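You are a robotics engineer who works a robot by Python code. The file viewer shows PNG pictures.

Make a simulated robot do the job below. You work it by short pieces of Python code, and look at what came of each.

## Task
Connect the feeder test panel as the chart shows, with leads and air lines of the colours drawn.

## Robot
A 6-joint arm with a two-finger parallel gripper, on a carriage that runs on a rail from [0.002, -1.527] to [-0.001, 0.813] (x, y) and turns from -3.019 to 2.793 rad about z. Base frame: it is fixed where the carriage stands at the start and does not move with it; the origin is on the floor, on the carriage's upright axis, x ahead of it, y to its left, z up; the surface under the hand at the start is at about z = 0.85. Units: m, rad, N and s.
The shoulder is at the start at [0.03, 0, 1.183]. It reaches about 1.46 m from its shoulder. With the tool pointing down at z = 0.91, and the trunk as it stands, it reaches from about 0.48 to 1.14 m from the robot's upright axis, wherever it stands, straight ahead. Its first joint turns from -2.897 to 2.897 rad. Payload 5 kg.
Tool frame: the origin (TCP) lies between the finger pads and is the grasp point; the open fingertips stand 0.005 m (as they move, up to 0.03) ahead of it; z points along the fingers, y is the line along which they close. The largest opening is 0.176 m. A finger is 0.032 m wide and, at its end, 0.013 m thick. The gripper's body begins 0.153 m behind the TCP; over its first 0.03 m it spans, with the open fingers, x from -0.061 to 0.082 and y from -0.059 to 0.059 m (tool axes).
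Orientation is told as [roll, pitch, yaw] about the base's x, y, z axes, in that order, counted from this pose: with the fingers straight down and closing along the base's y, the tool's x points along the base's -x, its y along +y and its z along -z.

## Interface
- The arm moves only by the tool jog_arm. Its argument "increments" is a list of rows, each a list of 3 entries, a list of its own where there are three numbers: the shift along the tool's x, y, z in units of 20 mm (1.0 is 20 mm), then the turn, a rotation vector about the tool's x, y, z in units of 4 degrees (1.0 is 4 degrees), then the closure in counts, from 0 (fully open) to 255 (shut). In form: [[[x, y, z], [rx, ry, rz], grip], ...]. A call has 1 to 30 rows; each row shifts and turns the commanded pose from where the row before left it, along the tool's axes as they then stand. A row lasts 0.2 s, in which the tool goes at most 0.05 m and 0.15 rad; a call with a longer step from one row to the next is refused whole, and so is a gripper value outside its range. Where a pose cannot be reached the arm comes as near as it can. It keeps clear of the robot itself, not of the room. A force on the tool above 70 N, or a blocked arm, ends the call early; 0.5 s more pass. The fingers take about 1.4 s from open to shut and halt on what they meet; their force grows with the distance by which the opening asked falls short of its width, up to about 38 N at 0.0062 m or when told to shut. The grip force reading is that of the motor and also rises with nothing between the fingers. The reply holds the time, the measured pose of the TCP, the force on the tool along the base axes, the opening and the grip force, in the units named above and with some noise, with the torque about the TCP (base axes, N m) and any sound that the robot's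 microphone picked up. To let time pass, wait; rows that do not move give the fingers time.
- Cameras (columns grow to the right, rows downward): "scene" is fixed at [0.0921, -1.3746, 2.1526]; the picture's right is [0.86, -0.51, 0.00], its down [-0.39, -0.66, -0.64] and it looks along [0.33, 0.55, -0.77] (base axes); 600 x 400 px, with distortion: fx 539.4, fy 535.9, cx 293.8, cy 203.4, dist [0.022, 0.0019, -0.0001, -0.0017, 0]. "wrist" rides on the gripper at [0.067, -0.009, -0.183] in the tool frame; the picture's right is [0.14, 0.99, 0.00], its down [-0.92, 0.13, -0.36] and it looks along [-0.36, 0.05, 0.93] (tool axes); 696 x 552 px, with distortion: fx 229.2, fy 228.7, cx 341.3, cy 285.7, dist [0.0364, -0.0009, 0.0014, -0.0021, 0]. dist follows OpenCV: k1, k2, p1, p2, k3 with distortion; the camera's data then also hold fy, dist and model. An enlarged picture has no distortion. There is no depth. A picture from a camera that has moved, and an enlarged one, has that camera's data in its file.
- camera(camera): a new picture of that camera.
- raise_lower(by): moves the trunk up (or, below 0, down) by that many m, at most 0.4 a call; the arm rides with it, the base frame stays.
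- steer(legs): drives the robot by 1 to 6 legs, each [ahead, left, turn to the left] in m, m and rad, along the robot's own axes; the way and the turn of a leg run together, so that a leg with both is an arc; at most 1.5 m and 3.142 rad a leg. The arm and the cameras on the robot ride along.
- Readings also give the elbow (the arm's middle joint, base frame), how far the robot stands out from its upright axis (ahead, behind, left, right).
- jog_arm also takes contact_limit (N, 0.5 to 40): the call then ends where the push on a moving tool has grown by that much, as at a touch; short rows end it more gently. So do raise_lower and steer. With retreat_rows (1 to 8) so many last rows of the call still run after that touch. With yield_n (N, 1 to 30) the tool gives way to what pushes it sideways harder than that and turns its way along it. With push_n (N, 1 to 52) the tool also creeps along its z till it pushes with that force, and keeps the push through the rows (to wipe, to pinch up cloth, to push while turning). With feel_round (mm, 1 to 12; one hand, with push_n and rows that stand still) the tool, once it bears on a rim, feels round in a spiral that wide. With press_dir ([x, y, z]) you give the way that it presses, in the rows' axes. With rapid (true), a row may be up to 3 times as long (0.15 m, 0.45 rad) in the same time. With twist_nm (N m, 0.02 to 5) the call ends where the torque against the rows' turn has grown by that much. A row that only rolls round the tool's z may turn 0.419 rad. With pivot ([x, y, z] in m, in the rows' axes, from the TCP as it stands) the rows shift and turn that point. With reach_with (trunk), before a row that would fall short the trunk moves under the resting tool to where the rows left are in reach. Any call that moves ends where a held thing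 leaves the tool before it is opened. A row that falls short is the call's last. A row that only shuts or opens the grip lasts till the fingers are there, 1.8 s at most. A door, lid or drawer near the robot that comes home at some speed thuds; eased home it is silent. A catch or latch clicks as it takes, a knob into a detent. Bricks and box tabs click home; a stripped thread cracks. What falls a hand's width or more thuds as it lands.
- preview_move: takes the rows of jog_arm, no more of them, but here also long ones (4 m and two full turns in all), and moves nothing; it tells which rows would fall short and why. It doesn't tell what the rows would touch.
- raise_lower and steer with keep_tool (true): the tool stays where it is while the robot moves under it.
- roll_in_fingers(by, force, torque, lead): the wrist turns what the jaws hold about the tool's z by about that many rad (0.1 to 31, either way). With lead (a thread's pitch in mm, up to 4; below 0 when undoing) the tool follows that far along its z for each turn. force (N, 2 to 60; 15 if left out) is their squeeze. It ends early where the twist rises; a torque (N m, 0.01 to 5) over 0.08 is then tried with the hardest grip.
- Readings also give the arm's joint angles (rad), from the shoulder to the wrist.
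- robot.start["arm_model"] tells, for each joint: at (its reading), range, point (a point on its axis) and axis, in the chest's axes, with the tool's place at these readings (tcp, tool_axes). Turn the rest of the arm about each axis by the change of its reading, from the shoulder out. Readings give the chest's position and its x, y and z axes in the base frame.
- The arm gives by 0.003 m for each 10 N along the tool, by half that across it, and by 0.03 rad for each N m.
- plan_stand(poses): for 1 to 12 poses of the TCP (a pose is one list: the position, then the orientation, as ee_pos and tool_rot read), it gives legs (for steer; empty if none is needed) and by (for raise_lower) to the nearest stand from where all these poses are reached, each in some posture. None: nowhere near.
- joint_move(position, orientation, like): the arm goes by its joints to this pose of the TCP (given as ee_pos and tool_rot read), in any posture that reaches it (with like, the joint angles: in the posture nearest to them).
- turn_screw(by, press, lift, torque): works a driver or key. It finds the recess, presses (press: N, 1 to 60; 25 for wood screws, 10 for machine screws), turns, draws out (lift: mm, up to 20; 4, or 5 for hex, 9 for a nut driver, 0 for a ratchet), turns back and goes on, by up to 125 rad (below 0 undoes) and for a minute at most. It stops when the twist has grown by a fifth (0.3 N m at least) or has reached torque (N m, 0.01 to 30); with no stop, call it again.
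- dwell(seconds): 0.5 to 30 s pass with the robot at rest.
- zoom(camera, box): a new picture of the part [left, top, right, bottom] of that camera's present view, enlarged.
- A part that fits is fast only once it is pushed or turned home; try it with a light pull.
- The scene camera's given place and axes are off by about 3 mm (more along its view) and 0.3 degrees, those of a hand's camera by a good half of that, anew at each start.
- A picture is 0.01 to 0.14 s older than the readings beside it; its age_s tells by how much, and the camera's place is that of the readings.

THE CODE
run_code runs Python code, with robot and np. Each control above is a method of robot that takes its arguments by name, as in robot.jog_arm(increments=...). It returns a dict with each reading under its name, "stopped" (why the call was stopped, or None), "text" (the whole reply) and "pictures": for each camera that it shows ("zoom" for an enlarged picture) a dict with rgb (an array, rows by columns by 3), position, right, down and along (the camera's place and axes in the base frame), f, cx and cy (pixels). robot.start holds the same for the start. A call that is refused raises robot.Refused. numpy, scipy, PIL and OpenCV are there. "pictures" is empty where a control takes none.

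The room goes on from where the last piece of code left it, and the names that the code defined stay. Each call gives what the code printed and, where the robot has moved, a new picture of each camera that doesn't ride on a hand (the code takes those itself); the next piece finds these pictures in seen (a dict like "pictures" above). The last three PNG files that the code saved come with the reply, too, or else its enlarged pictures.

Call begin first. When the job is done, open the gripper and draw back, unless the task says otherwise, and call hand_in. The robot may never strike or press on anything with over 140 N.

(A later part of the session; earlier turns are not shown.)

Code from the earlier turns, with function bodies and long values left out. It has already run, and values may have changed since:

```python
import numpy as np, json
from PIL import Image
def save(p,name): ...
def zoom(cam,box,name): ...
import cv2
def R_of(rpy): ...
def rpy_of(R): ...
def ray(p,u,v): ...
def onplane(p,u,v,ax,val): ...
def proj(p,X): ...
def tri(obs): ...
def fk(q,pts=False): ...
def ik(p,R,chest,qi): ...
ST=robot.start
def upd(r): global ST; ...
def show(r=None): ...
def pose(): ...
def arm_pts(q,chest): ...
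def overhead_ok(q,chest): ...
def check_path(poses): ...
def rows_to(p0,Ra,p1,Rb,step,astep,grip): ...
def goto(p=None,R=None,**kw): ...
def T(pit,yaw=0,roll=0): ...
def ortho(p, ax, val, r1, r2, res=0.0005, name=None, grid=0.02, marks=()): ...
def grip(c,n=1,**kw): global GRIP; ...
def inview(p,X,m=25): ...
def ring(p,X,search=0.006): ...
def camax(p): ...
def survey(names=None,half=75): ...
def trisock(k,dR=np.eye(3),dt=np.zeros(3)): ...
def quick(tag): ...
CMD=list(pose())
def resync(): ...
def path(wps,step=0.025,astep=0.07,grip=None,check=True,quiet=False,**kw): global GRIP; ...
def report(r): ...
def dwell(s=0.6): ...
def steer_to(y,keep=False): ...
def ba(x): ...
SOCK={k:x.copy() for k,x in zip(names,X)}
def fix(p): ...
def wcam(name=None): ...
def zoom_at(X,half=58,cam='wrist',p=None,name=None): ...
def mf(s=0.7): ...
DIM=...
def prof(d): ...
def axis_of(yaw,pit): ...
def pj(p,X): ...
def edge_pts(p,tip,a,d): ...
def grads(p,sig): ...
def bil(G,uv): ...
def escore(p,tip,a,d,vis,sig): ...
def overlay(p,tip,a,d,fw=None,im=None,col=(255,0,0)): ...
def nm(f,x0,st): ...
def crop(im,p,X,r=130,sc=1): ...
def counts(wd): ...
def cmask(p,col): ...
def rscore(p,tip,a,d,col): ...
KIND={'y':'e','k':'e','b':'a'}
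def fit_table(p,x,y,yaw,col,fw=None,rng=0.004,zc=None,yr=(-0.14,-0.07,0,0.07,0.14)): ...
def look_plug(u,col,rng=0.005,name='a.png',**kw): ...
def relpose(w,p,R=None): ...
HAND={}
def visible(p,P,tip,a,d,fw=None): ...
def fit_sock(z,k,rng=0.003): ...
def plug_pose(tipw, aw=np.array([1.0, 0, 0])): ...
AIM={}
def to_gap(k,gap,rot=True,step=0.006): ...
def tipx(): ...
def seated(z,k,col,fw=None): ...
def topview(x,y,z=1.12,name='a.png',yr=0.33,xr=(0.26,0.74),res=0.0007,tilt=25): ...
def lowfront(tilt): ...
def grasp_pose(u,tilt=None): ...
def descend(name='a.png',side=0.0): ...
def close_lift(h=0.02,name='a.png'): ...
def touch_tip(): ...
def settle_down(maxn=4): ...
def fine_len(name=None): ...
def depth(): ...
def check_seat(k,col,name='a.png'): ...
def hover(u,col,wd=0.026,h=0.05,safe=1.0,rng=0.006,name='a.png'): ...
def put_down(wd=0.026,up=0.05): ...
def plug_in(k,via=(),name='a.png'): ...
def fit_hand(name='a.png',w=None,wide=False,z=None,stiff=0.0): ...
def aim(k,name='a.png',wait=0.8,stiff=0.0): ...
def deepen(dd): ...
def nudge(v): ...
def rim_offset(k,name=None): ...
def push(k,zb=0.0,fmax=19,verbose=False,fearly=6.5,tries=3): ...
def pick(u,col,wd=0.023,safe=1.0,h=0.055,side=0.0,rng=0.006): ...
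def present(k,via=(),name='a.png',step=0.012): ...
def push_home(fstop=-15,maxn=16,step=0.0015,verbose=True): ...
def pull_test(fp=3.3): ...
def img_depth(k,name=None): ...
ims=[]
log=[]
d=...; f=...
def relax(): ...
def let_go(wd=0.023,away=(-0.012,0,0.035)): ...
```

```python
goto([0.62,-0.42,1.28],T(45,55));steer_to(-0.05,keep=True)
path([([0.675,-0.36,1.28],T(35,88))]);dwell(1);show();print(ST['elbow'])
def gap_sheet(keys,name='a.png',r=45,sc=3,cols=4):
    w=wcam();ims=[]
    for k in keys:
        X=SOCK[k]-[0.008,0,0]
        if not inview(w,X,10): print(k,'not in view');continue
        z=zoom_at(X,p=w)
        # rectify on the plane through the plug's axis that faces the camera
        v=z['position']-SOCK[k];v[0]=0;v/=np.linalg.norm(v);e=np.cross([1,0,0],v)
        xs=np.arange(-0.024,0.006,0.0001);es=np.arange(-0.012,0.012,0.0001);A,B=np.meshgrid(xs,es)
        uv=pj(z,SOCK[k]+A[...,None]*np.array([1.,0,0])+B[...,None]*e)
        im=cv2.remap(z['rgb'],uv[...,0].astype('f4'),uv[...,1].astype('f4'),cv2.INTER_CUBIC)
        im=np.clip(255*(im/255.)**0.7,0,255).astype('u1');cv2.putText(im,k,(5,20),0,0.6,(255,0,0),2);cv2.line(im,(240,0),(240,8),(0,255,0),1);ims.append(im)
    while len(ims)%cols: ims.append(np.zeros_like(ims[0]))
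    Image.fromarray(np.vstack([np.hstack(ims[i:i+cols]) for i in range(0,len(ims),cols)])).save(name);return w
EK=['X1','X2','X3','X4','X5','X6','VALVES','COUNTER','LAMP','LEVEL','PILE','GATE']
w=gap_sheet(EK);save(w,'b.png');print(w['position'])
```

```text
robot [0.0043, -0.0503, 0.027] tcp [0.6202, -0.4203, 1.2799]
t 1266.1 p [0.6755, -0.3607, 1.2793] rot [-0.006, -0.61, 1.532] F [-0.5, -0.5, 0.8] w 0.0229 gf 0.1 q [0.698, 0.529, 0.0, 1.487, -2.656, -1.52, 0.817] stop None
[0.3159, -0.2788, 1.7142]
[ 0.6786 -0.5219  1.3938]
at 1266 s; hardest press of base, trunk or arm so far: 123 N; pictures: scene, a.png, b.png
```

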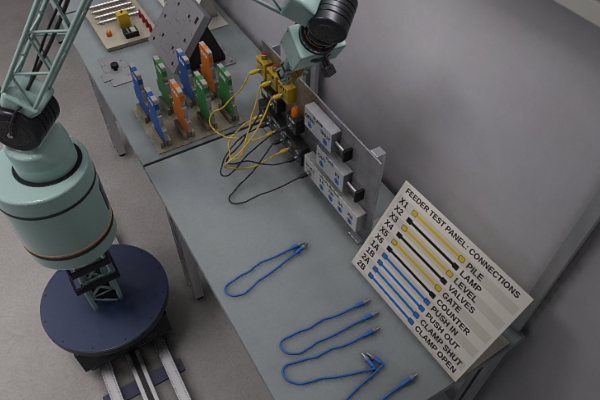

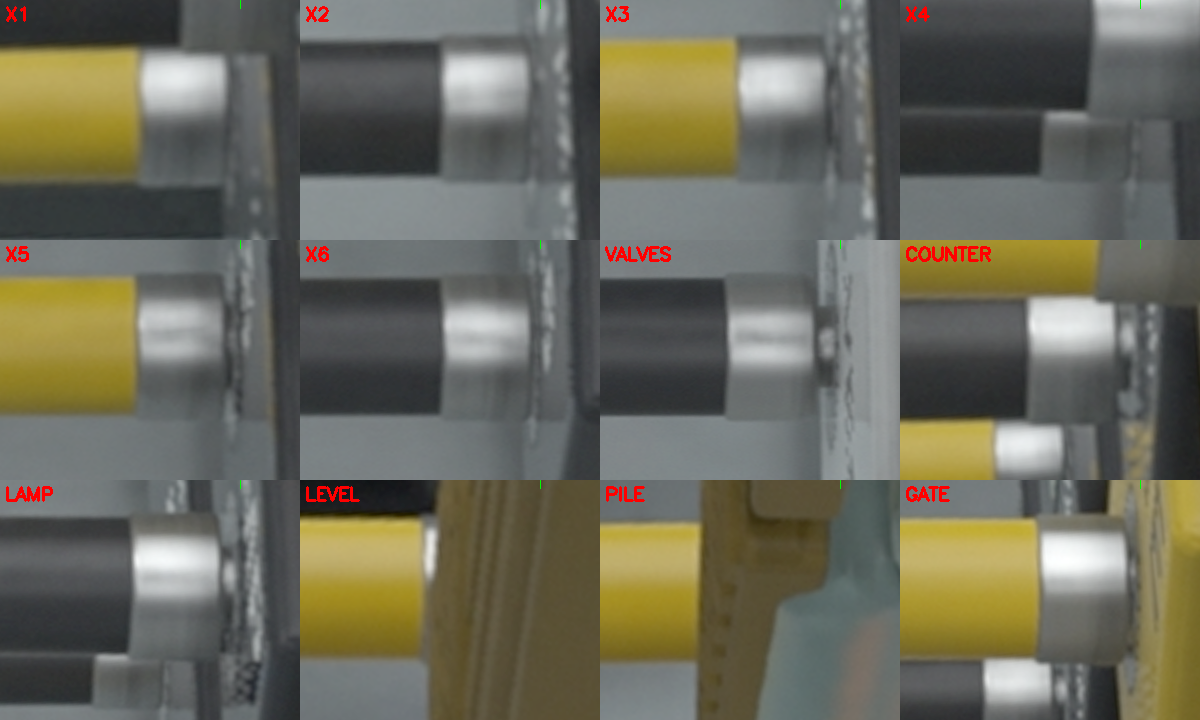

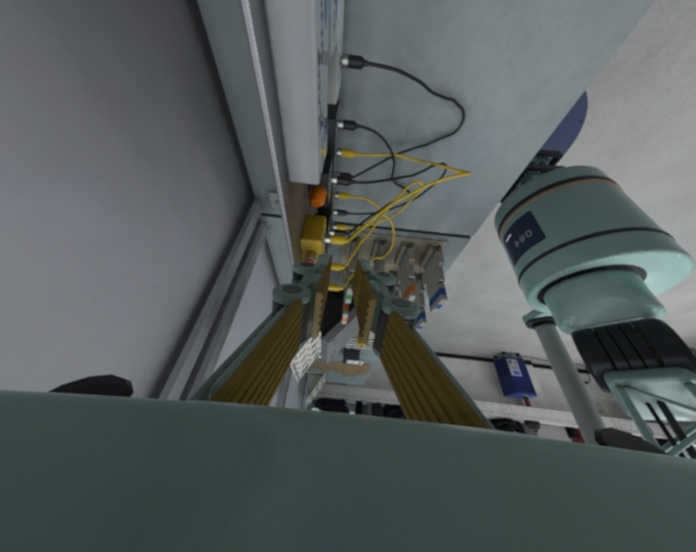

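```python
goto([0.665,-0.33,1.31],T(35,88));grip(counts(0.07));dwell(1)
w=gap_sheet(EK);print(w['position'])
```

```text
[ 0.668  -0.4921  1.4242]
at 1269 s; hardest press of base, trunk or arm so far: 123 N; pictures: scene, a.png
```

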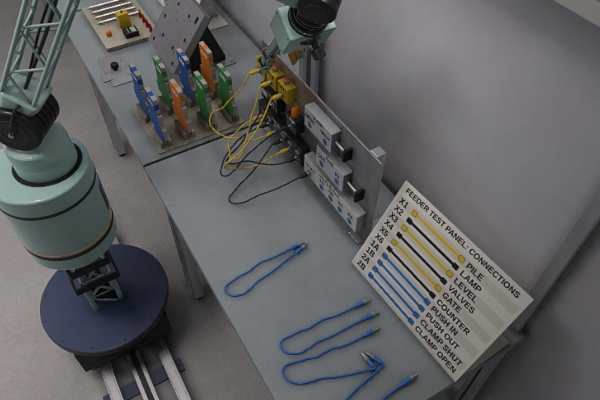

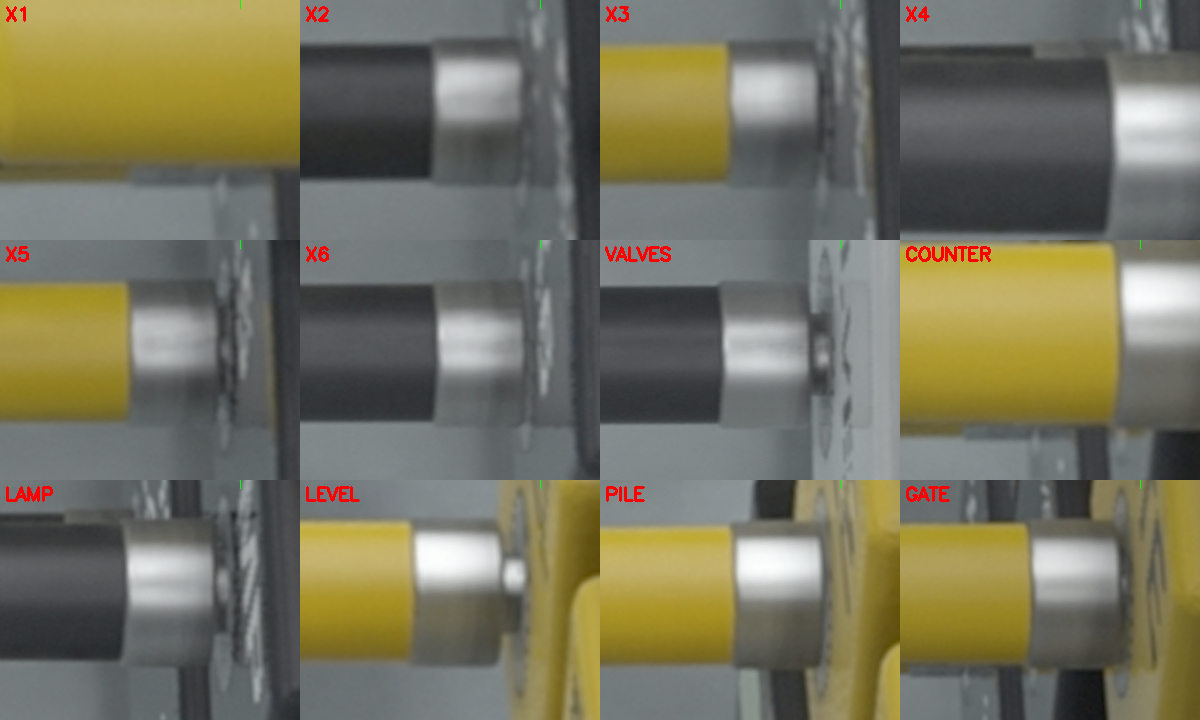

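```python
path([([0.62,-0.42,1.30],T(45,50))],grip=counts(0.023));steer_to(0.08,keep=True)
path([([0.58,-0.44,1.2],T(45,0)),([0.62,-0.422,1.03],T(40))])
def seat_fit(k,col,gap,name=None):
    dwell(0.8);w=wcam();z=zoom_at(SOCK[k]-[0.016,0,0],p=w);d=DIM[KIND[col]];X=SOCK[k]+[d['lt']-gap,0,0];fw=ST['gripper_width']
    def mk(v): return X+[0,v[0],v[1]],axis_of(v[2],v[3])
    t,a=mk(np.zeros(4));P=edge_pts(z,t,a,d)[0];vis=visible(z,P,t,a,d,fw)&(P[:,0]<SOCK[k][0]-gap+0.001)
    def F(v,sg): t,a=mk(v);return -escore(z,t,a,d,vis,sg)-0.2*rscore(z,t,a,d,col)+3*v[2]**2+3*v[3]**2
    v=np.array(min((F(np.array([i,j,0,0]),2.5),i,j,0,0) for i in np.arange(-3,3.1,0.5)/1000 for j in np.arange(-3,3.1,0.5)/1000)[1:],float)
    for sg in (2.5,1.2): v,f=nm(lambda v:F(v,sg),v,[.0004,.0004,.01,.01])
    t,a=mk(v)
    if name: Image.fromarray(overlay(z,t,a,d,fw)[::-1,::-1]).save(name)
    print('seat fit',k,v,round(-f,2));return w,t-a*0.032+np.array([0.032,0,0]),-f
NOM={'e':np.array([-0.0205,0,0.0492]),'a':np.array([-0.0200,0,0.0498])}
def nominal(col):
    HAND.update(col=col,tip=NOM[KIND[col]].copy(),a=np.array([-np.cos(np.radians(40)),0,np.sin(np.radians(40))]))
def straddle(k,col,gap,up=(-0.02,0,0.035)):
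    nominal(col);p,R=plug_pose(SOCK[k]+[0.0137-gap,0,0])
    r=goto(p+up,R,step=0.008,contact_limit=3,grip=counts(0.023))
    if r['stopped']: return False
    w,t,sc=seat_fit(k,col,gap,'b.png');assert sc>0.4
    p,R=plug_pose(t);q,Rq=relpose(w,p,R)
    r=path([(q+[-0.002,0,0.015],Rq),(q,Rq)],step=0.004,contact_limit=3)
    if r['stopped']: return False
    w,t,sc=seat_fit(k,col,gap,'a.png');p,R=plug_pose(t);e=p-w['pt'];print('left to go',(e*1000).round(1),mf(0.5))
    if np.linalg.norm(e)>0.0012: goto(CMD[0]+e,step=0.002,check=False,contact_limit=3)
    AIM['Y']=t-[0.0137-gap,0,0];return True
def repush(k,col,wd=0.023):
    r=grip(255);report(r);print('closed',ST['gripper_width'],mf(0.5))
    assert 0.0105<ST['gripper_width']<0.0155
    push_home(-15,maxn=10);let_go(wd)
ok=straddle('VALVES','k',0.0013)
```

```text
robot [-0.0034, 0.0809, 0.029] tcp [0.6211, -0.4203, 1.3006]
seat fit VALVES [-0.0004  0.0007 -0.0101  0.0301] 0.68
seat fit VALVES [0.0014 0.0005 0.0055 0.035 ] 0.7
left to go [-0.4 -0.7 -0.3] [ 0.28  0.02 -0.03]
at 1287 s; hardest press of base, trunk or arm so far: 123 N; pictures: scene, b.png, a.png
```

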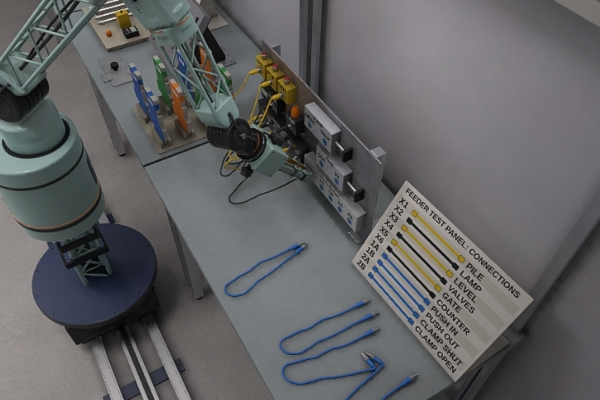

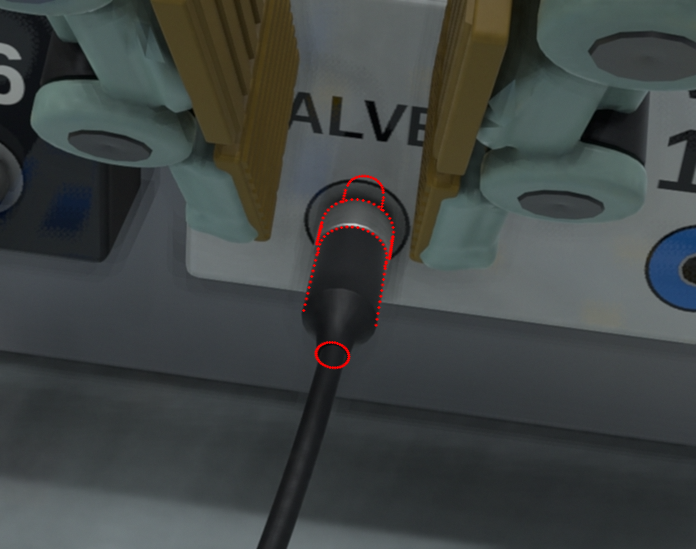

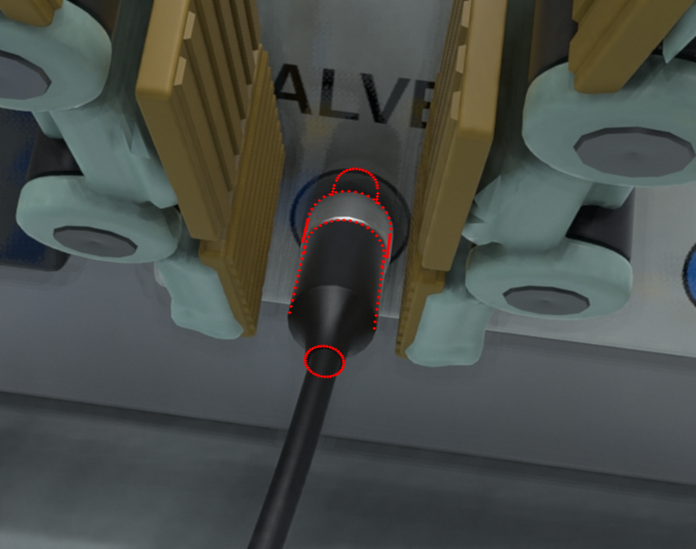

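```python
repush('VALVES','k')
path([([0.60,-0.42,1.10],T(42)),([0.55,-0.38,1.20],T(42))]);steer_to(0.24,keep=True)
goto([0.55,-0.30,1.20],T(40));dwell(1);WA=wcam();ZA=zoom_at([0.64,-0.26,1.04],half=130,p=WA);Image.fromarray(ZA['rgb'][::-1,::-1]).save('a.png')
goto([0.55,-0.19,1.20],T(40));dwell(1);WB=wcam();ZB=zoom_at([0.64,-0.19,1.04],half=130,p=WB);Image.fromarray(ZB['rgb'][::-1,::-1]).save('b.png')
ZS=zoom('scene',[190,50,340,200],'c.png')
```

```text
closed 0.014 [-0.08  0.06 -0.01]
push depth/F: 13.8/-3.3 14.0/-7.1 13.9/-8.8 15.8/-12.1 14.4/-15.7
released [-1.04  0.2   0.36] [-0.24 -0.18  0.18] [ 0.11 -0.06 -0.04]
robot [0.0004, 0.237, 0.03] tcp [0.5503, -0.3807, 1.2013]
at 1312 s; hardest press of base, trunk or arm so far: 123 N; pictures: scene, a.png, b.png, c.png
```

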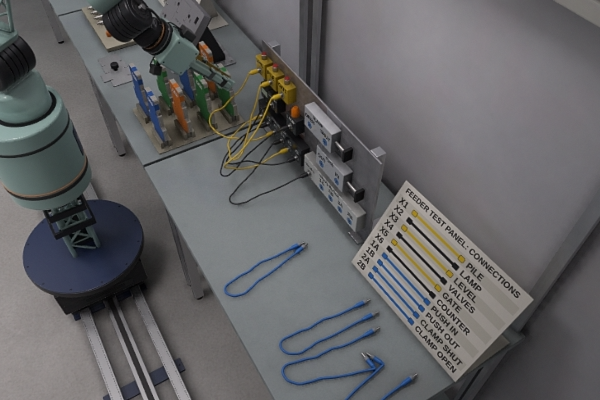

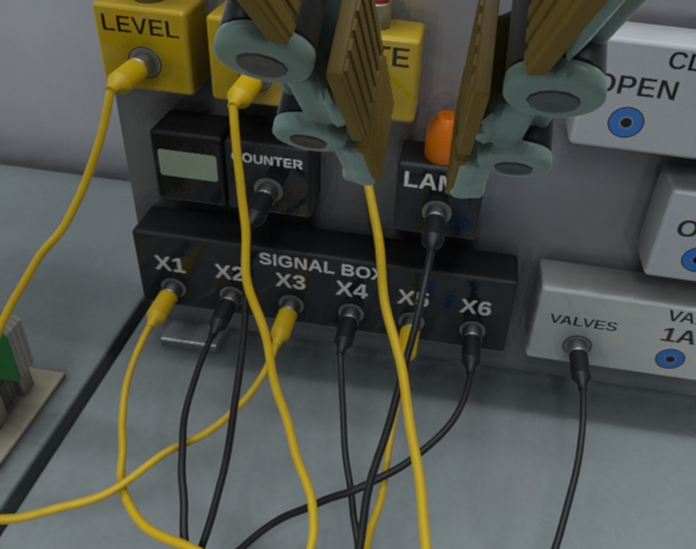

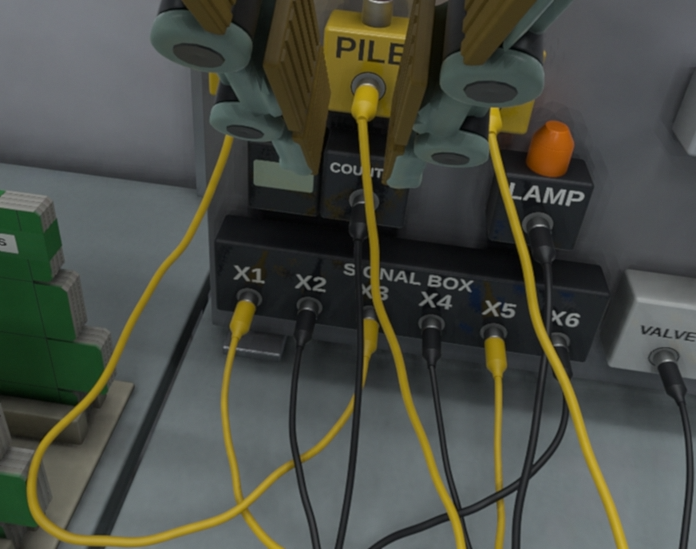

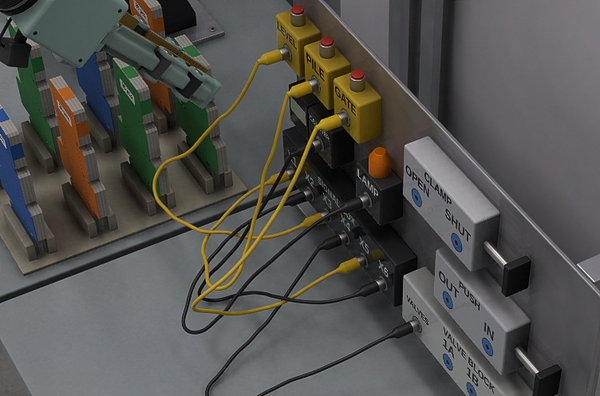

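```python
def flip(pl): return [(695-u,548-v) for u,v in pl]
def dens(pl,n=30):
    pl=np.array(pl,float);return np.vstack([pl[i]+(pl[i+1]-pl[i])*np.linspace(0,1,n,endpoint=False)[:,None] for i in range(len(pl)-1)]+[pl[-1:]])
def cable3d(pa,la,pb,lb):
    B=dens(flip(lb));out=[]
    for u,v in flip(la):
        c=[tri([(pa,u,v),(pb,*b)]) for b in B];e=[np.linalg.norm(np.cross(ray(pa,u,v)[1],x[0]-pa['position'])) for x in c];out.append(c[int(np.argmin(e))][0])
    return np.array(out)
print('PILE');print(cable3d(ZA,[(234,110),(241,170),(245,230),(249,290),(268,345),(283,410),(305,470),(313,520)],ZB,[(362,120),(368,180),(374,240),(377,295),(396,345),(413,410),(443,470),(457,520),(460,548)]))
print('GATE');print(cable3d(ZA,[(370,190),(381,250),(387,320),(402,365),(413,430),(424,520)],ZB,[(494,135),(503,185),(524,250),(538,330),(566,380),(590,440),(622,545)]))
```

```text
PILE
[[ 0.6707 -0.1878  1.123 ]
 [ 0.6562 -0.1954  1.093 ]
 [ 0.6383 -0.2028  1.0659]
 [ 0.6186 -0.2109  1.0417]
 [ 0.6059 -0.2248  1.0158]
 [ 0.5809 -0.2404  0.9982]
 [ 0.5652 -0.2564  0.9755]
 [ 0.5518 -0.2641  0.956 ]]
GATE
[[ 0.6461 -0.2705  1.0989]
 [ 0.6245 -0.2812  1.0778]
 [ 0.5951 -0.2899  1.0595]
 [ 0.5776 -0.3004  1.0508]
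 [ 0.5523 -0.3094  1.0405]
 [ 0.5267 -0.3186  1.0234]]
at 1312 s; hardest press of base, trunk or arm so far: 123 N; pictures: none, as the robot has not moved
```

```python
nominal('k');p,R=plug_pose(SOCK['LAMP']+[0.0128,0,0])
path([([0.57,-0.31,1.20],R),(p+[-0.07,-0.003,0.083],R)],step=0.015)
ok=straddle('LAMP','k',0.0009,up=(-0.024,-0.001,0.032));print(ok)
zoom('scene',[230,80,330,160],'c.png');
```

```text
seat fit LAMP [-0.0011  0.0005 -0.0076 -0.0042] 0.53
seat fit LAMP [-0.0002 -0.0001 -0.0111  0.0116] 0.63
left to go [ 1.1  0.4 -1.1] [-0.19 -0.26  0.17]
True
at 1324 s; hardest press of base, trunk or arm so far: 123 N; pictures: scene, b.png, a.png, c.png
```

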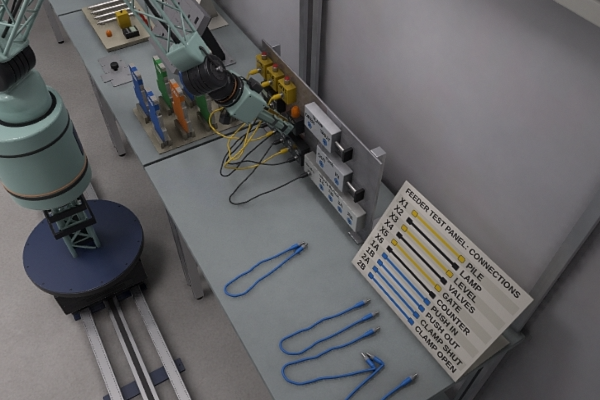

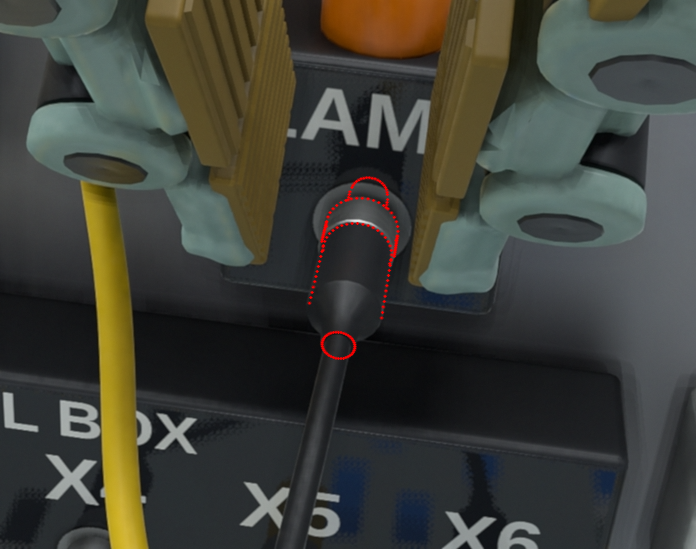

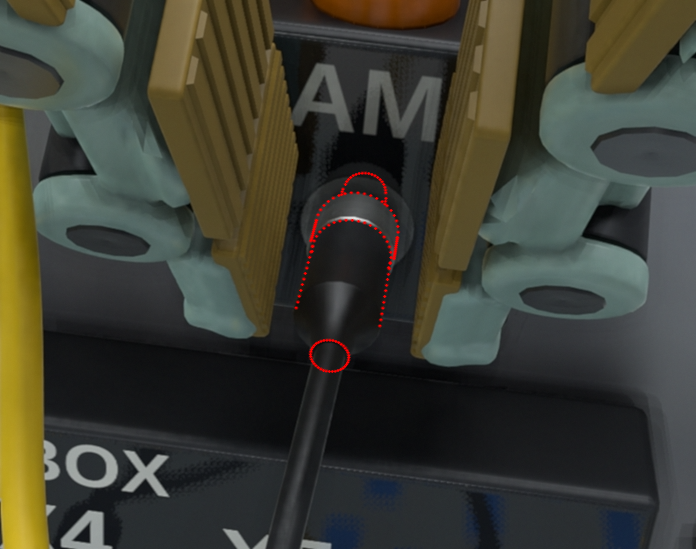

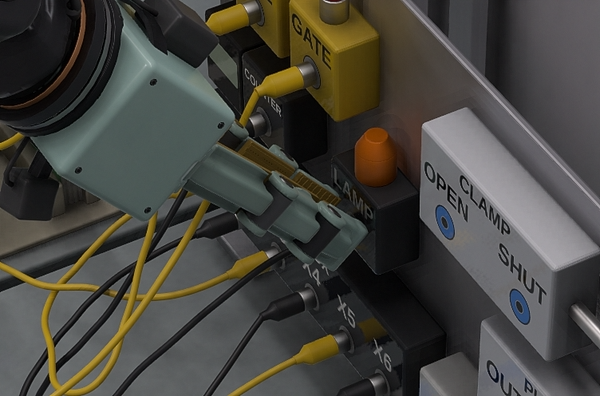

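```python
def repush(k,col,wd=0.023,away=(-0.024,0,0.032)):
    r=grip(255);report(r);print('closed',ST['gripper_width'],mf(0.5))
    assert 0.0105<ST['gripper_width']<0.0155
    push_home(-15,maxn=10);let_go(wd,away)
repush('LAMP','k');goto(CMD[0]+[-0.07,0,0.083],step=0.015)
nominal('k');p,R=plug_pose(SOCK['COUNTER']+[0.0124,0,0])
goto([0.57,-0.30,1.20],R);goto([0.57,-0.195,1.20],R,grip=counts(0.034));steer_to(0.30,keep=True)
r=goto(p+[-0.07,-0.004,0.083],R,step=0.012);dwell(0.6);w=wcam();z=zoom_at(SOCK['COUNTER']+[-0.04,0,0.03],half=80,p=w);Image.fromarray(z['rgb'][::-1,::-1]).save('b.png')
r=goto(p+[-0.03,-0.003,0.037],R,step=0.006,contact_limit=2.5);print(mf());w=wcam();z=zoom_at(SOCK['COUNTER']+[-0.03,0,0.01],half=70,p=w);Image.fromarray(z['rgb'][::-1,::-1]).save('a.png')
```

```text
closed 0.0134 [0.17 0.31 0.18]
push depth/F: 13.0/-2.2 13.0/-5.4 14.7/-6.2 14.5/-9.2 16.0/-14.1 15.6/-18.4
released [-1.12 -0.18  0.42] [-2.36 -1.27  0.1 ] [-0.05 -0.17 -0.03]
robot [0.0033, 0.3018, 0.032] tcp [0.5684, -0.1929, 1.2028]
[-0.21 -0.19 -0.11]
at 1352 s; hardest press of base, trunk or arm so far: 123 N; pictures: scene, b.png, a.png
```

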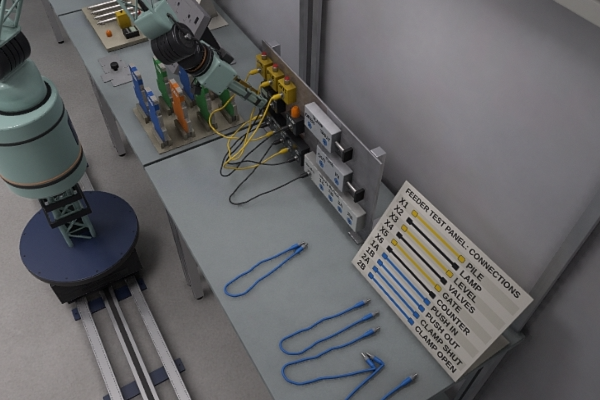

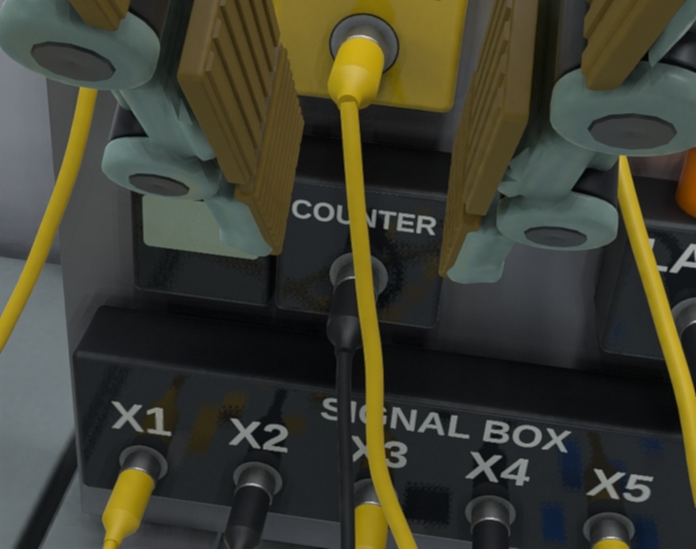

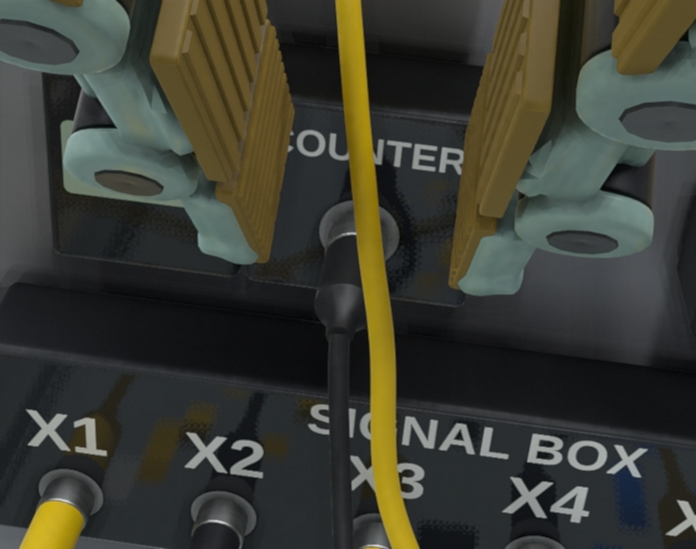

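```python
ok=straddle('COUNTER','k',0.0013,up=(-0.018,-0.001,0.024));print(ok)
zoom('scene',[220,50,320,130],'c.png');
```

```text
seat fit COUNTER [0.0016 0.0026 0.0037 0.0022] 0.39
Traceback (most recent call last):
  File "code106", line 2, in <module>
    ok=straddle('COUNTER','k',0.0013,up=(-0.018,-0.001,0.024));print(ok)
  File "code101", line 21, in straddle
    w,t,sc=seat_fit(k,col,gap,'b.png');assert sc>0.4
                                              ^^^^^^
AssertionError
at 1354 s; hardest press of base, trunk or arm so far: 123 N; pictures: scene, b.png
```

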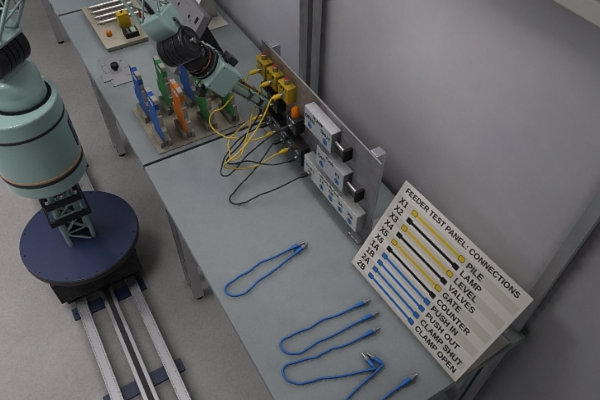

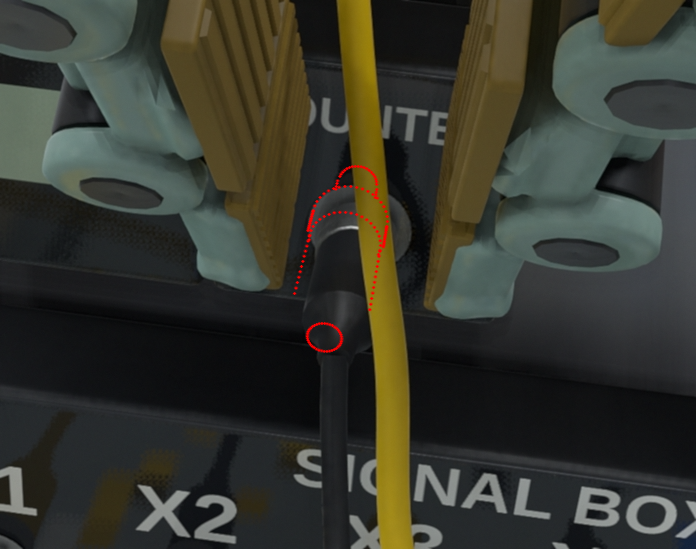

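```python
w=wcam();t=SOCK['COUNTER']+[0.0124,0,0];p,R=plug_pose(t);q,Rq=relpose(w,p,R)
r=path([(q+[-0.006,0,0.010],Rq),(q,Rq)],step=0.004,contact_limit=3);print(mf(0.8))
w=wcam();z=zoom_at(SOCK['COUNTER']-[0.016,0,0],p=w);print((p-w['pt'])*1000)
im=overlay(z,z['pt']+z['Rt']@HAND['tip'],z['Rt']@HAND['a'],DIM['e'],0.023,col=(0,255,0));Image.fromarray(np.clip(255*(im/255.)**0.7,0,255).astype('u1')[::-1,::-1]).save('a.png');AIM['Y']=SOCK['COUNTER']
```

```text
[0.11 0.02 0.18]
[ 0.5997 -1.7693 -0.6106]
at 1357 s; hardest press of base, trunk or arm so far: 123 N; pictures: scene, a.png
```

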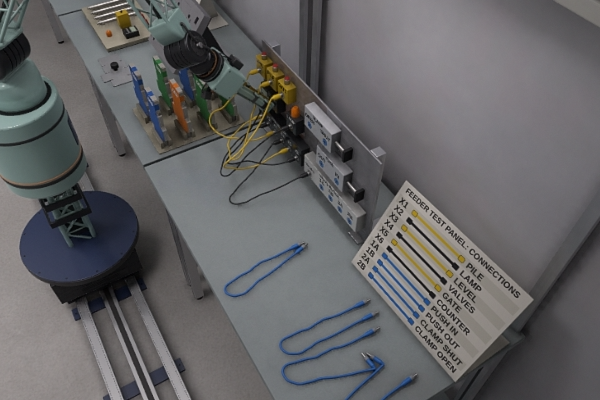

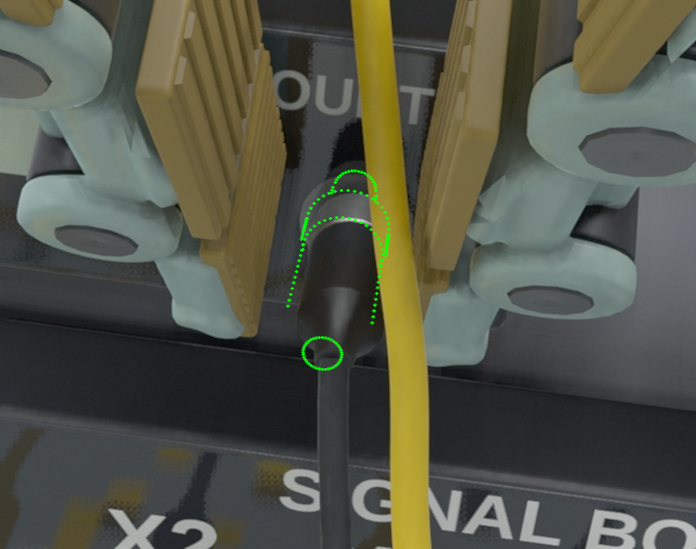

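```python
nudge([0,-0.0013,-0.0003]);repush('COUNTER','k',0.026,away=(-0.02,-0.002,0.026))
r=goto(CMD[0]+[-0.075,-0.002,0.09],step=0.008,grip=counts(0.034));print(mf())
nominal('y');p,R=plug_pose(SOCK['LEVEL']+[0.0117,0,0])
path([([0.585,-0.19,1.22],R),([0.60,-0.116,1.22],R)],step=0.015)
ok=straddle('LEVEL','y',0.002);print(ok)
```

```text
closed 0.0142 [-0.09  0.04  0.06]
push depth/F: 11.7/-2.2 12.3/-5.0 12.9/-7.3 14.4/-10.3 14.5/-11.8 14.9/-15.9
released [ 1.6  -0.32  0.59] [-0.21 -0.27  0.04] [-0.13  0.31 -0.1 ]
[ 0.35 -0.14 -0.29]
seat fit LEVEL [-0.0016 -0.0003  0.0032  0.0034] 0.67
seat fit LEVEL [-0.0003 -0.0001  0.003   0.0056] 0.65
left to go [-0.1  0.2  1. ] [-0.48 -0.21  0.03]
True
at 1386 s; hardest press of base, trunk or arm so far: 123 N; pictures: scene, b.png, a.png
```

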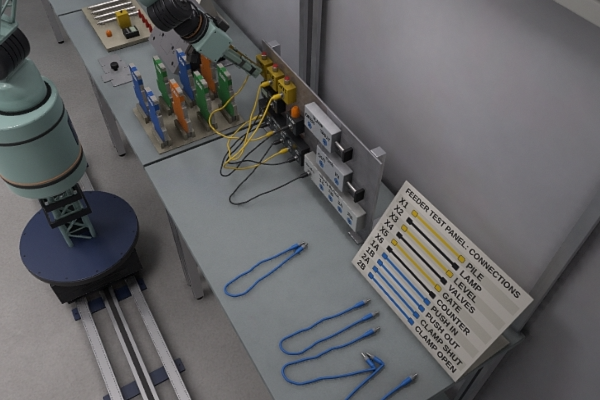

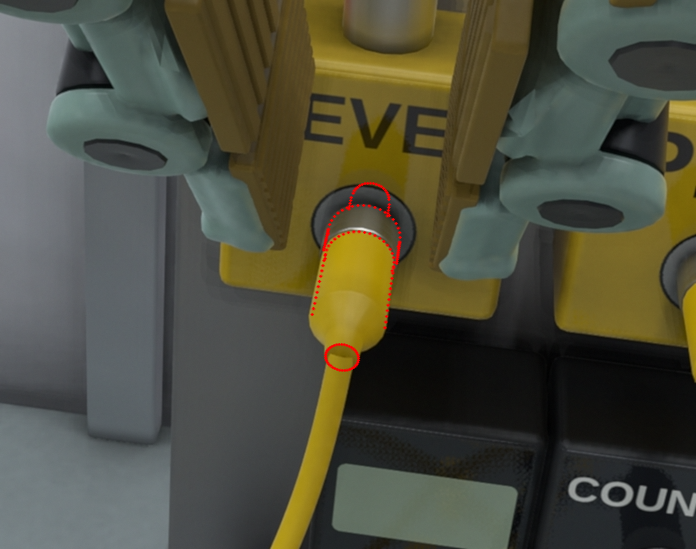

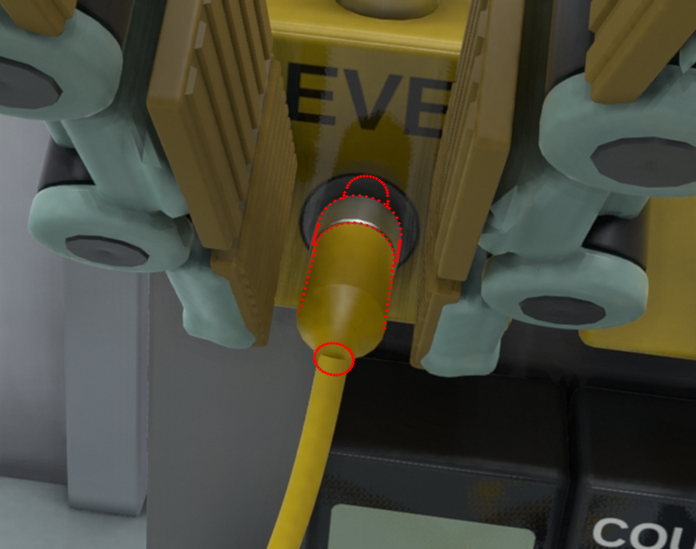

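```python
repush('LEVEL','y');goto(CMD[0]+[-0.03,0,0.04])
goto([0.62,-0.256,1.22])
if straddle('GATE','y',0.0004): repush('GATE','y')
goto(CMD[0]+[-0.04,0,0.05])
def gap_view(y=-0.35,z=1.29):
    path([([0.58,-0.40,1.28],T(46,15))]);steer_to(y+0.45,keep=True)
    path([([0.62,y-0.07,1.28],T(45,55))]);steer_to(y+0.30,keep=True)
    path([([0.675,y,z],T(35,88))],grip=counts(0.07));dwell(1)
gap_view(-0.36,1.28);w=gap_sheet(EK)
```

```text
closed 0.0135 [ 0.16 -0.04  0.05]
push depth/F: 11.6/-2.5 12.9/-5.1 14.4/-7.2 15.0/-9.5 14.4/-10.6 15.8/-14.7 15.3/-17.2
released [-0.14  1.13  1.98] [-1.82 -0.81  0.31] [-0.27  0.04 -0.06]
seat fit GATE [-0.0005 -0.0004  0.0044  0.0089] 0.7
seat fit GATE [ 0.0006 -0.0004  0.0025  0.0175] 0.66
left to go [-0.1 -0.5 -0.8] [ 0.02 -0.04  0.04]
closed 0.0137 [-0.28  0.44 -0.18]
push depth/F: 14.5/-2.8 15.1/-5.9 14.9/-9.0 15.2/-13.5 16.2/-15.2
released [0.16 0.52 2.24] [-1.4  -0.51  0.06] [0.16 0.02 0.42]
robot [-0.0008, 0.0914, 0.032] tcp [0.5801, -0.4022, 1.2783]
robot [0.0012, -0.0613, 0.039] tcp [0.6203, -0.4274, 1.2813]
at 1447 s; hardest press of base, trunk or arm so far: 123 N; pictures: scene, b.png, a.png
```

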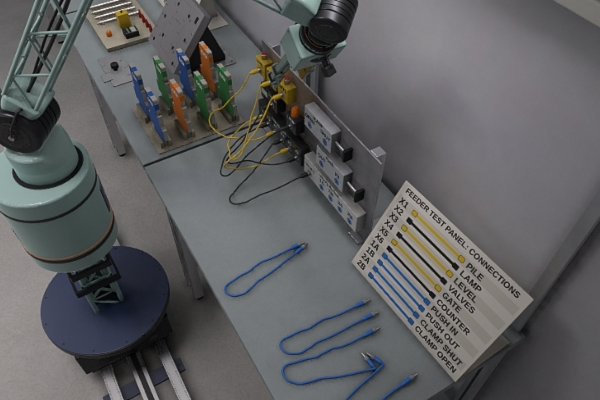

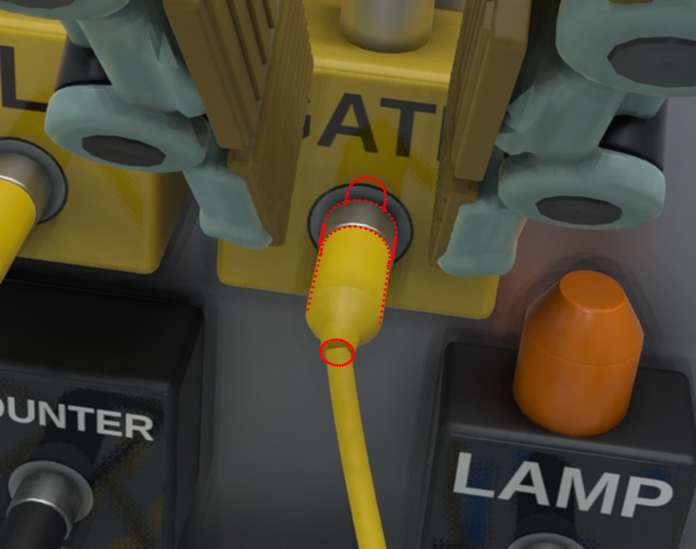

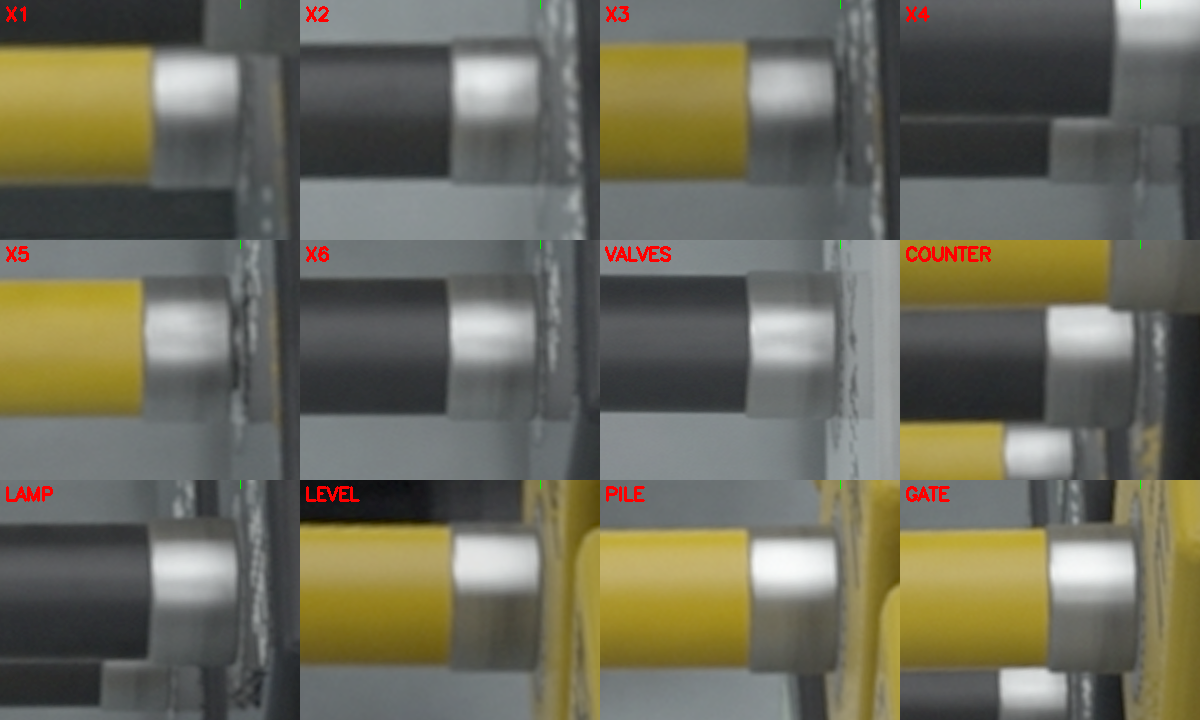

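```python
path([([0.62,-0.46,1.28],T(45,50)),([0.56,-0.60,1.22],T(45,0))],grip=counts(0.023))
hd=ST['robot x, y, heading'][2];r=upd(robot.steer(legs=[[0,-0.06,-hd]],keep_tool=True));report(r);dwell();resync();print(ST['robot x, y, heading'])
w=topview(0.52,-0.72,1.16,'a.png',tilt=16,yr=0.42,xr=(0.28,0.74),res=0.0008)
z=zoom_at([0.50,-0.61,0.857],half=90,p=w);ortho(z,2,0.856,(-0.70,-0.53),(0.36,0.63),0.0004,'b.png',0.02);
```

```text
[0.0015, -0.1216, -0.005]
at 1457 s; hardest press of base, trunk or arm so far: 123 N; pictures: scene, a.png, b.png
```

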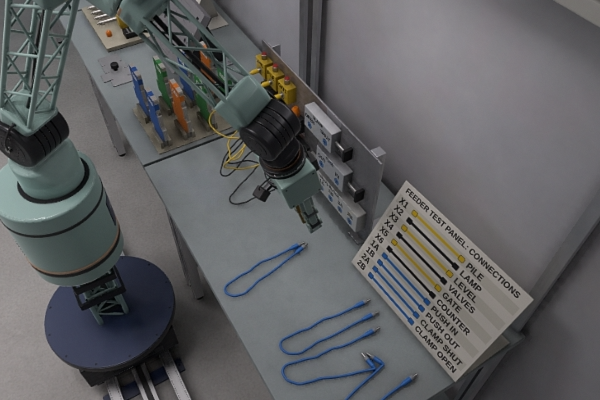

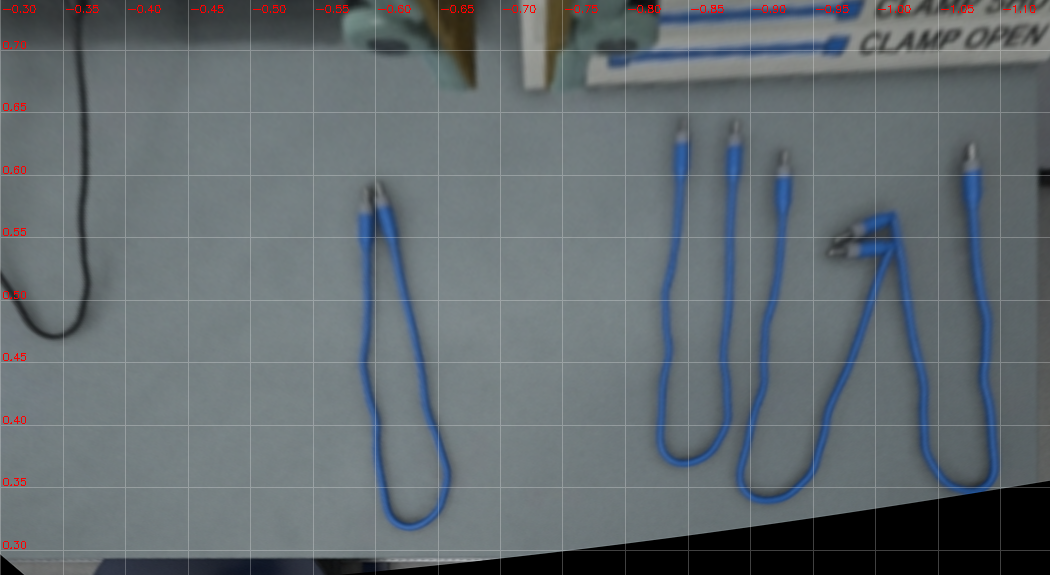

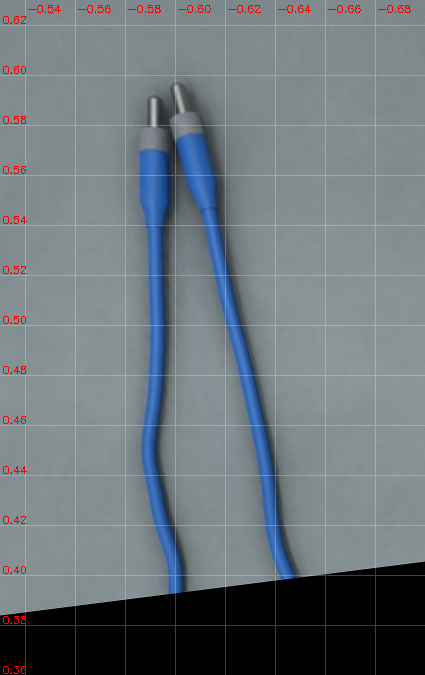

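```python
path([([0.50,-0.65,1.05],T(44)),([0.449,-0.6125,0.93],T(40))],grip=counts(0.002));dwell(0.6)
r=goto([0.449,-0.6125,0.895],step=0.008);r=goto([0.449,-0.6125,0.880],step=0.002,contact_limit=3,quiet=True);print(ST['ee_pos'],mf(0.5))
goto(CMD[0]+[0,0,0.0008],check=False);w=wcam();z=zoom_at([0.47,-0.612,0.855],p=w);Image.fromarray(z['rgb'][::-1,::-1]).save('b.png')
if ST['ee_pos'][2]<0.885:
    goto(CMD[0]+[0.045,0.002,0],step=0.003)
    for wd in (0.012,0.022,0.032): grip(counts(wd))
    print(mf());grip(counts(0.02));goto(CMD[0]+[0,0,0.06],step=0.01)
    w=topview(0.56,-0.61,1.08,None,tilt=22);z=zoom_at([0.53,-0.61,0.857],half=100,p=w);ortho(z,2,0.856,(-0.70,-0.53),(0.42,0.63),0.0004,'a.png',0.02);
```

```text
[0.4475, -0.612, 0.8803] [ 0.   -0.02  0.02]
[-0.23 -0.12  1.86]
at 1478 s; hardest press of base, trunk or arm so far: 123 N; pictures: scene, b.png, a.png
```

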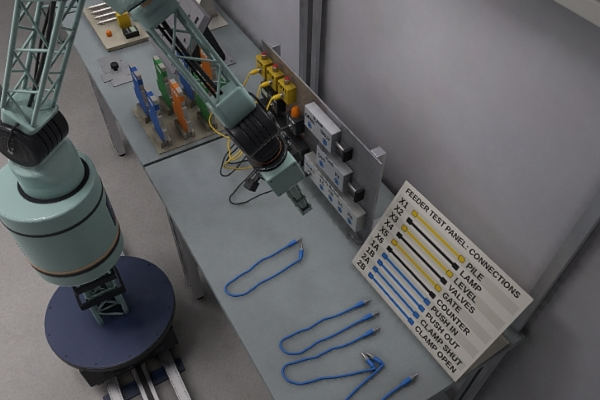

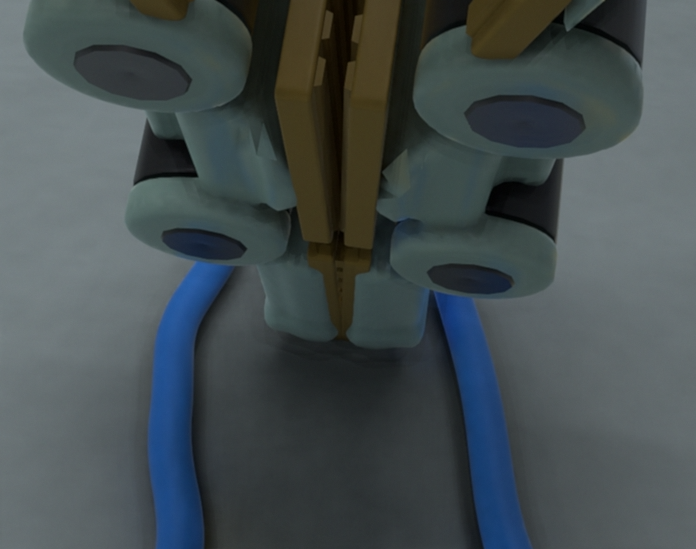

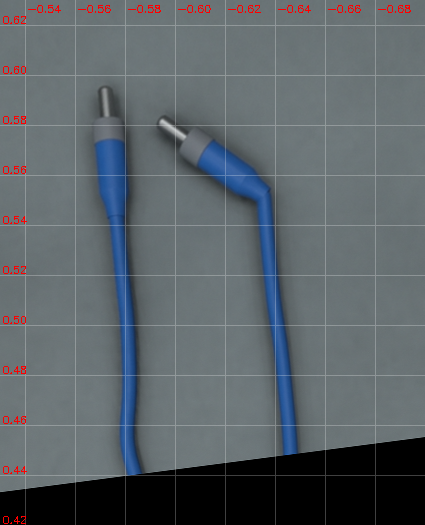

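```python
steer_to(-0.05,keep=True)
pick([0.564,-0.5745,np.radians(4)],'b',wd=0.021)
```

```text
robot [-0.0007, -0.0491, -0.007] tcp [0.5626, -0.6122, 1.079]
q [1.054, 0.721, 0.0, 2.171, -1.44, -0.63, 0.393]
plug [ 0.5629 -0.5764  0.0863  0.0176] score 0.608 region 1.0
plug [ 0.5604 -0.5762  0.0848  0.0096] score 0.643 region 0.99
down [0.547, -0.5778, 0.8825] F [0.17 0.34 0.55] touch True
  deeper [0.547, -0.5778, 0.8825] [0.24 0.15 2.85]
plug [ 0.5639 -0.5756  0.0836  0.02  ] score 0.673 region 0.99
lengthwise error mm -0.3
at 1493 s; hardest press of base, trunk or arm so far: 123 N; pictures: scene, b.png, a.png
```

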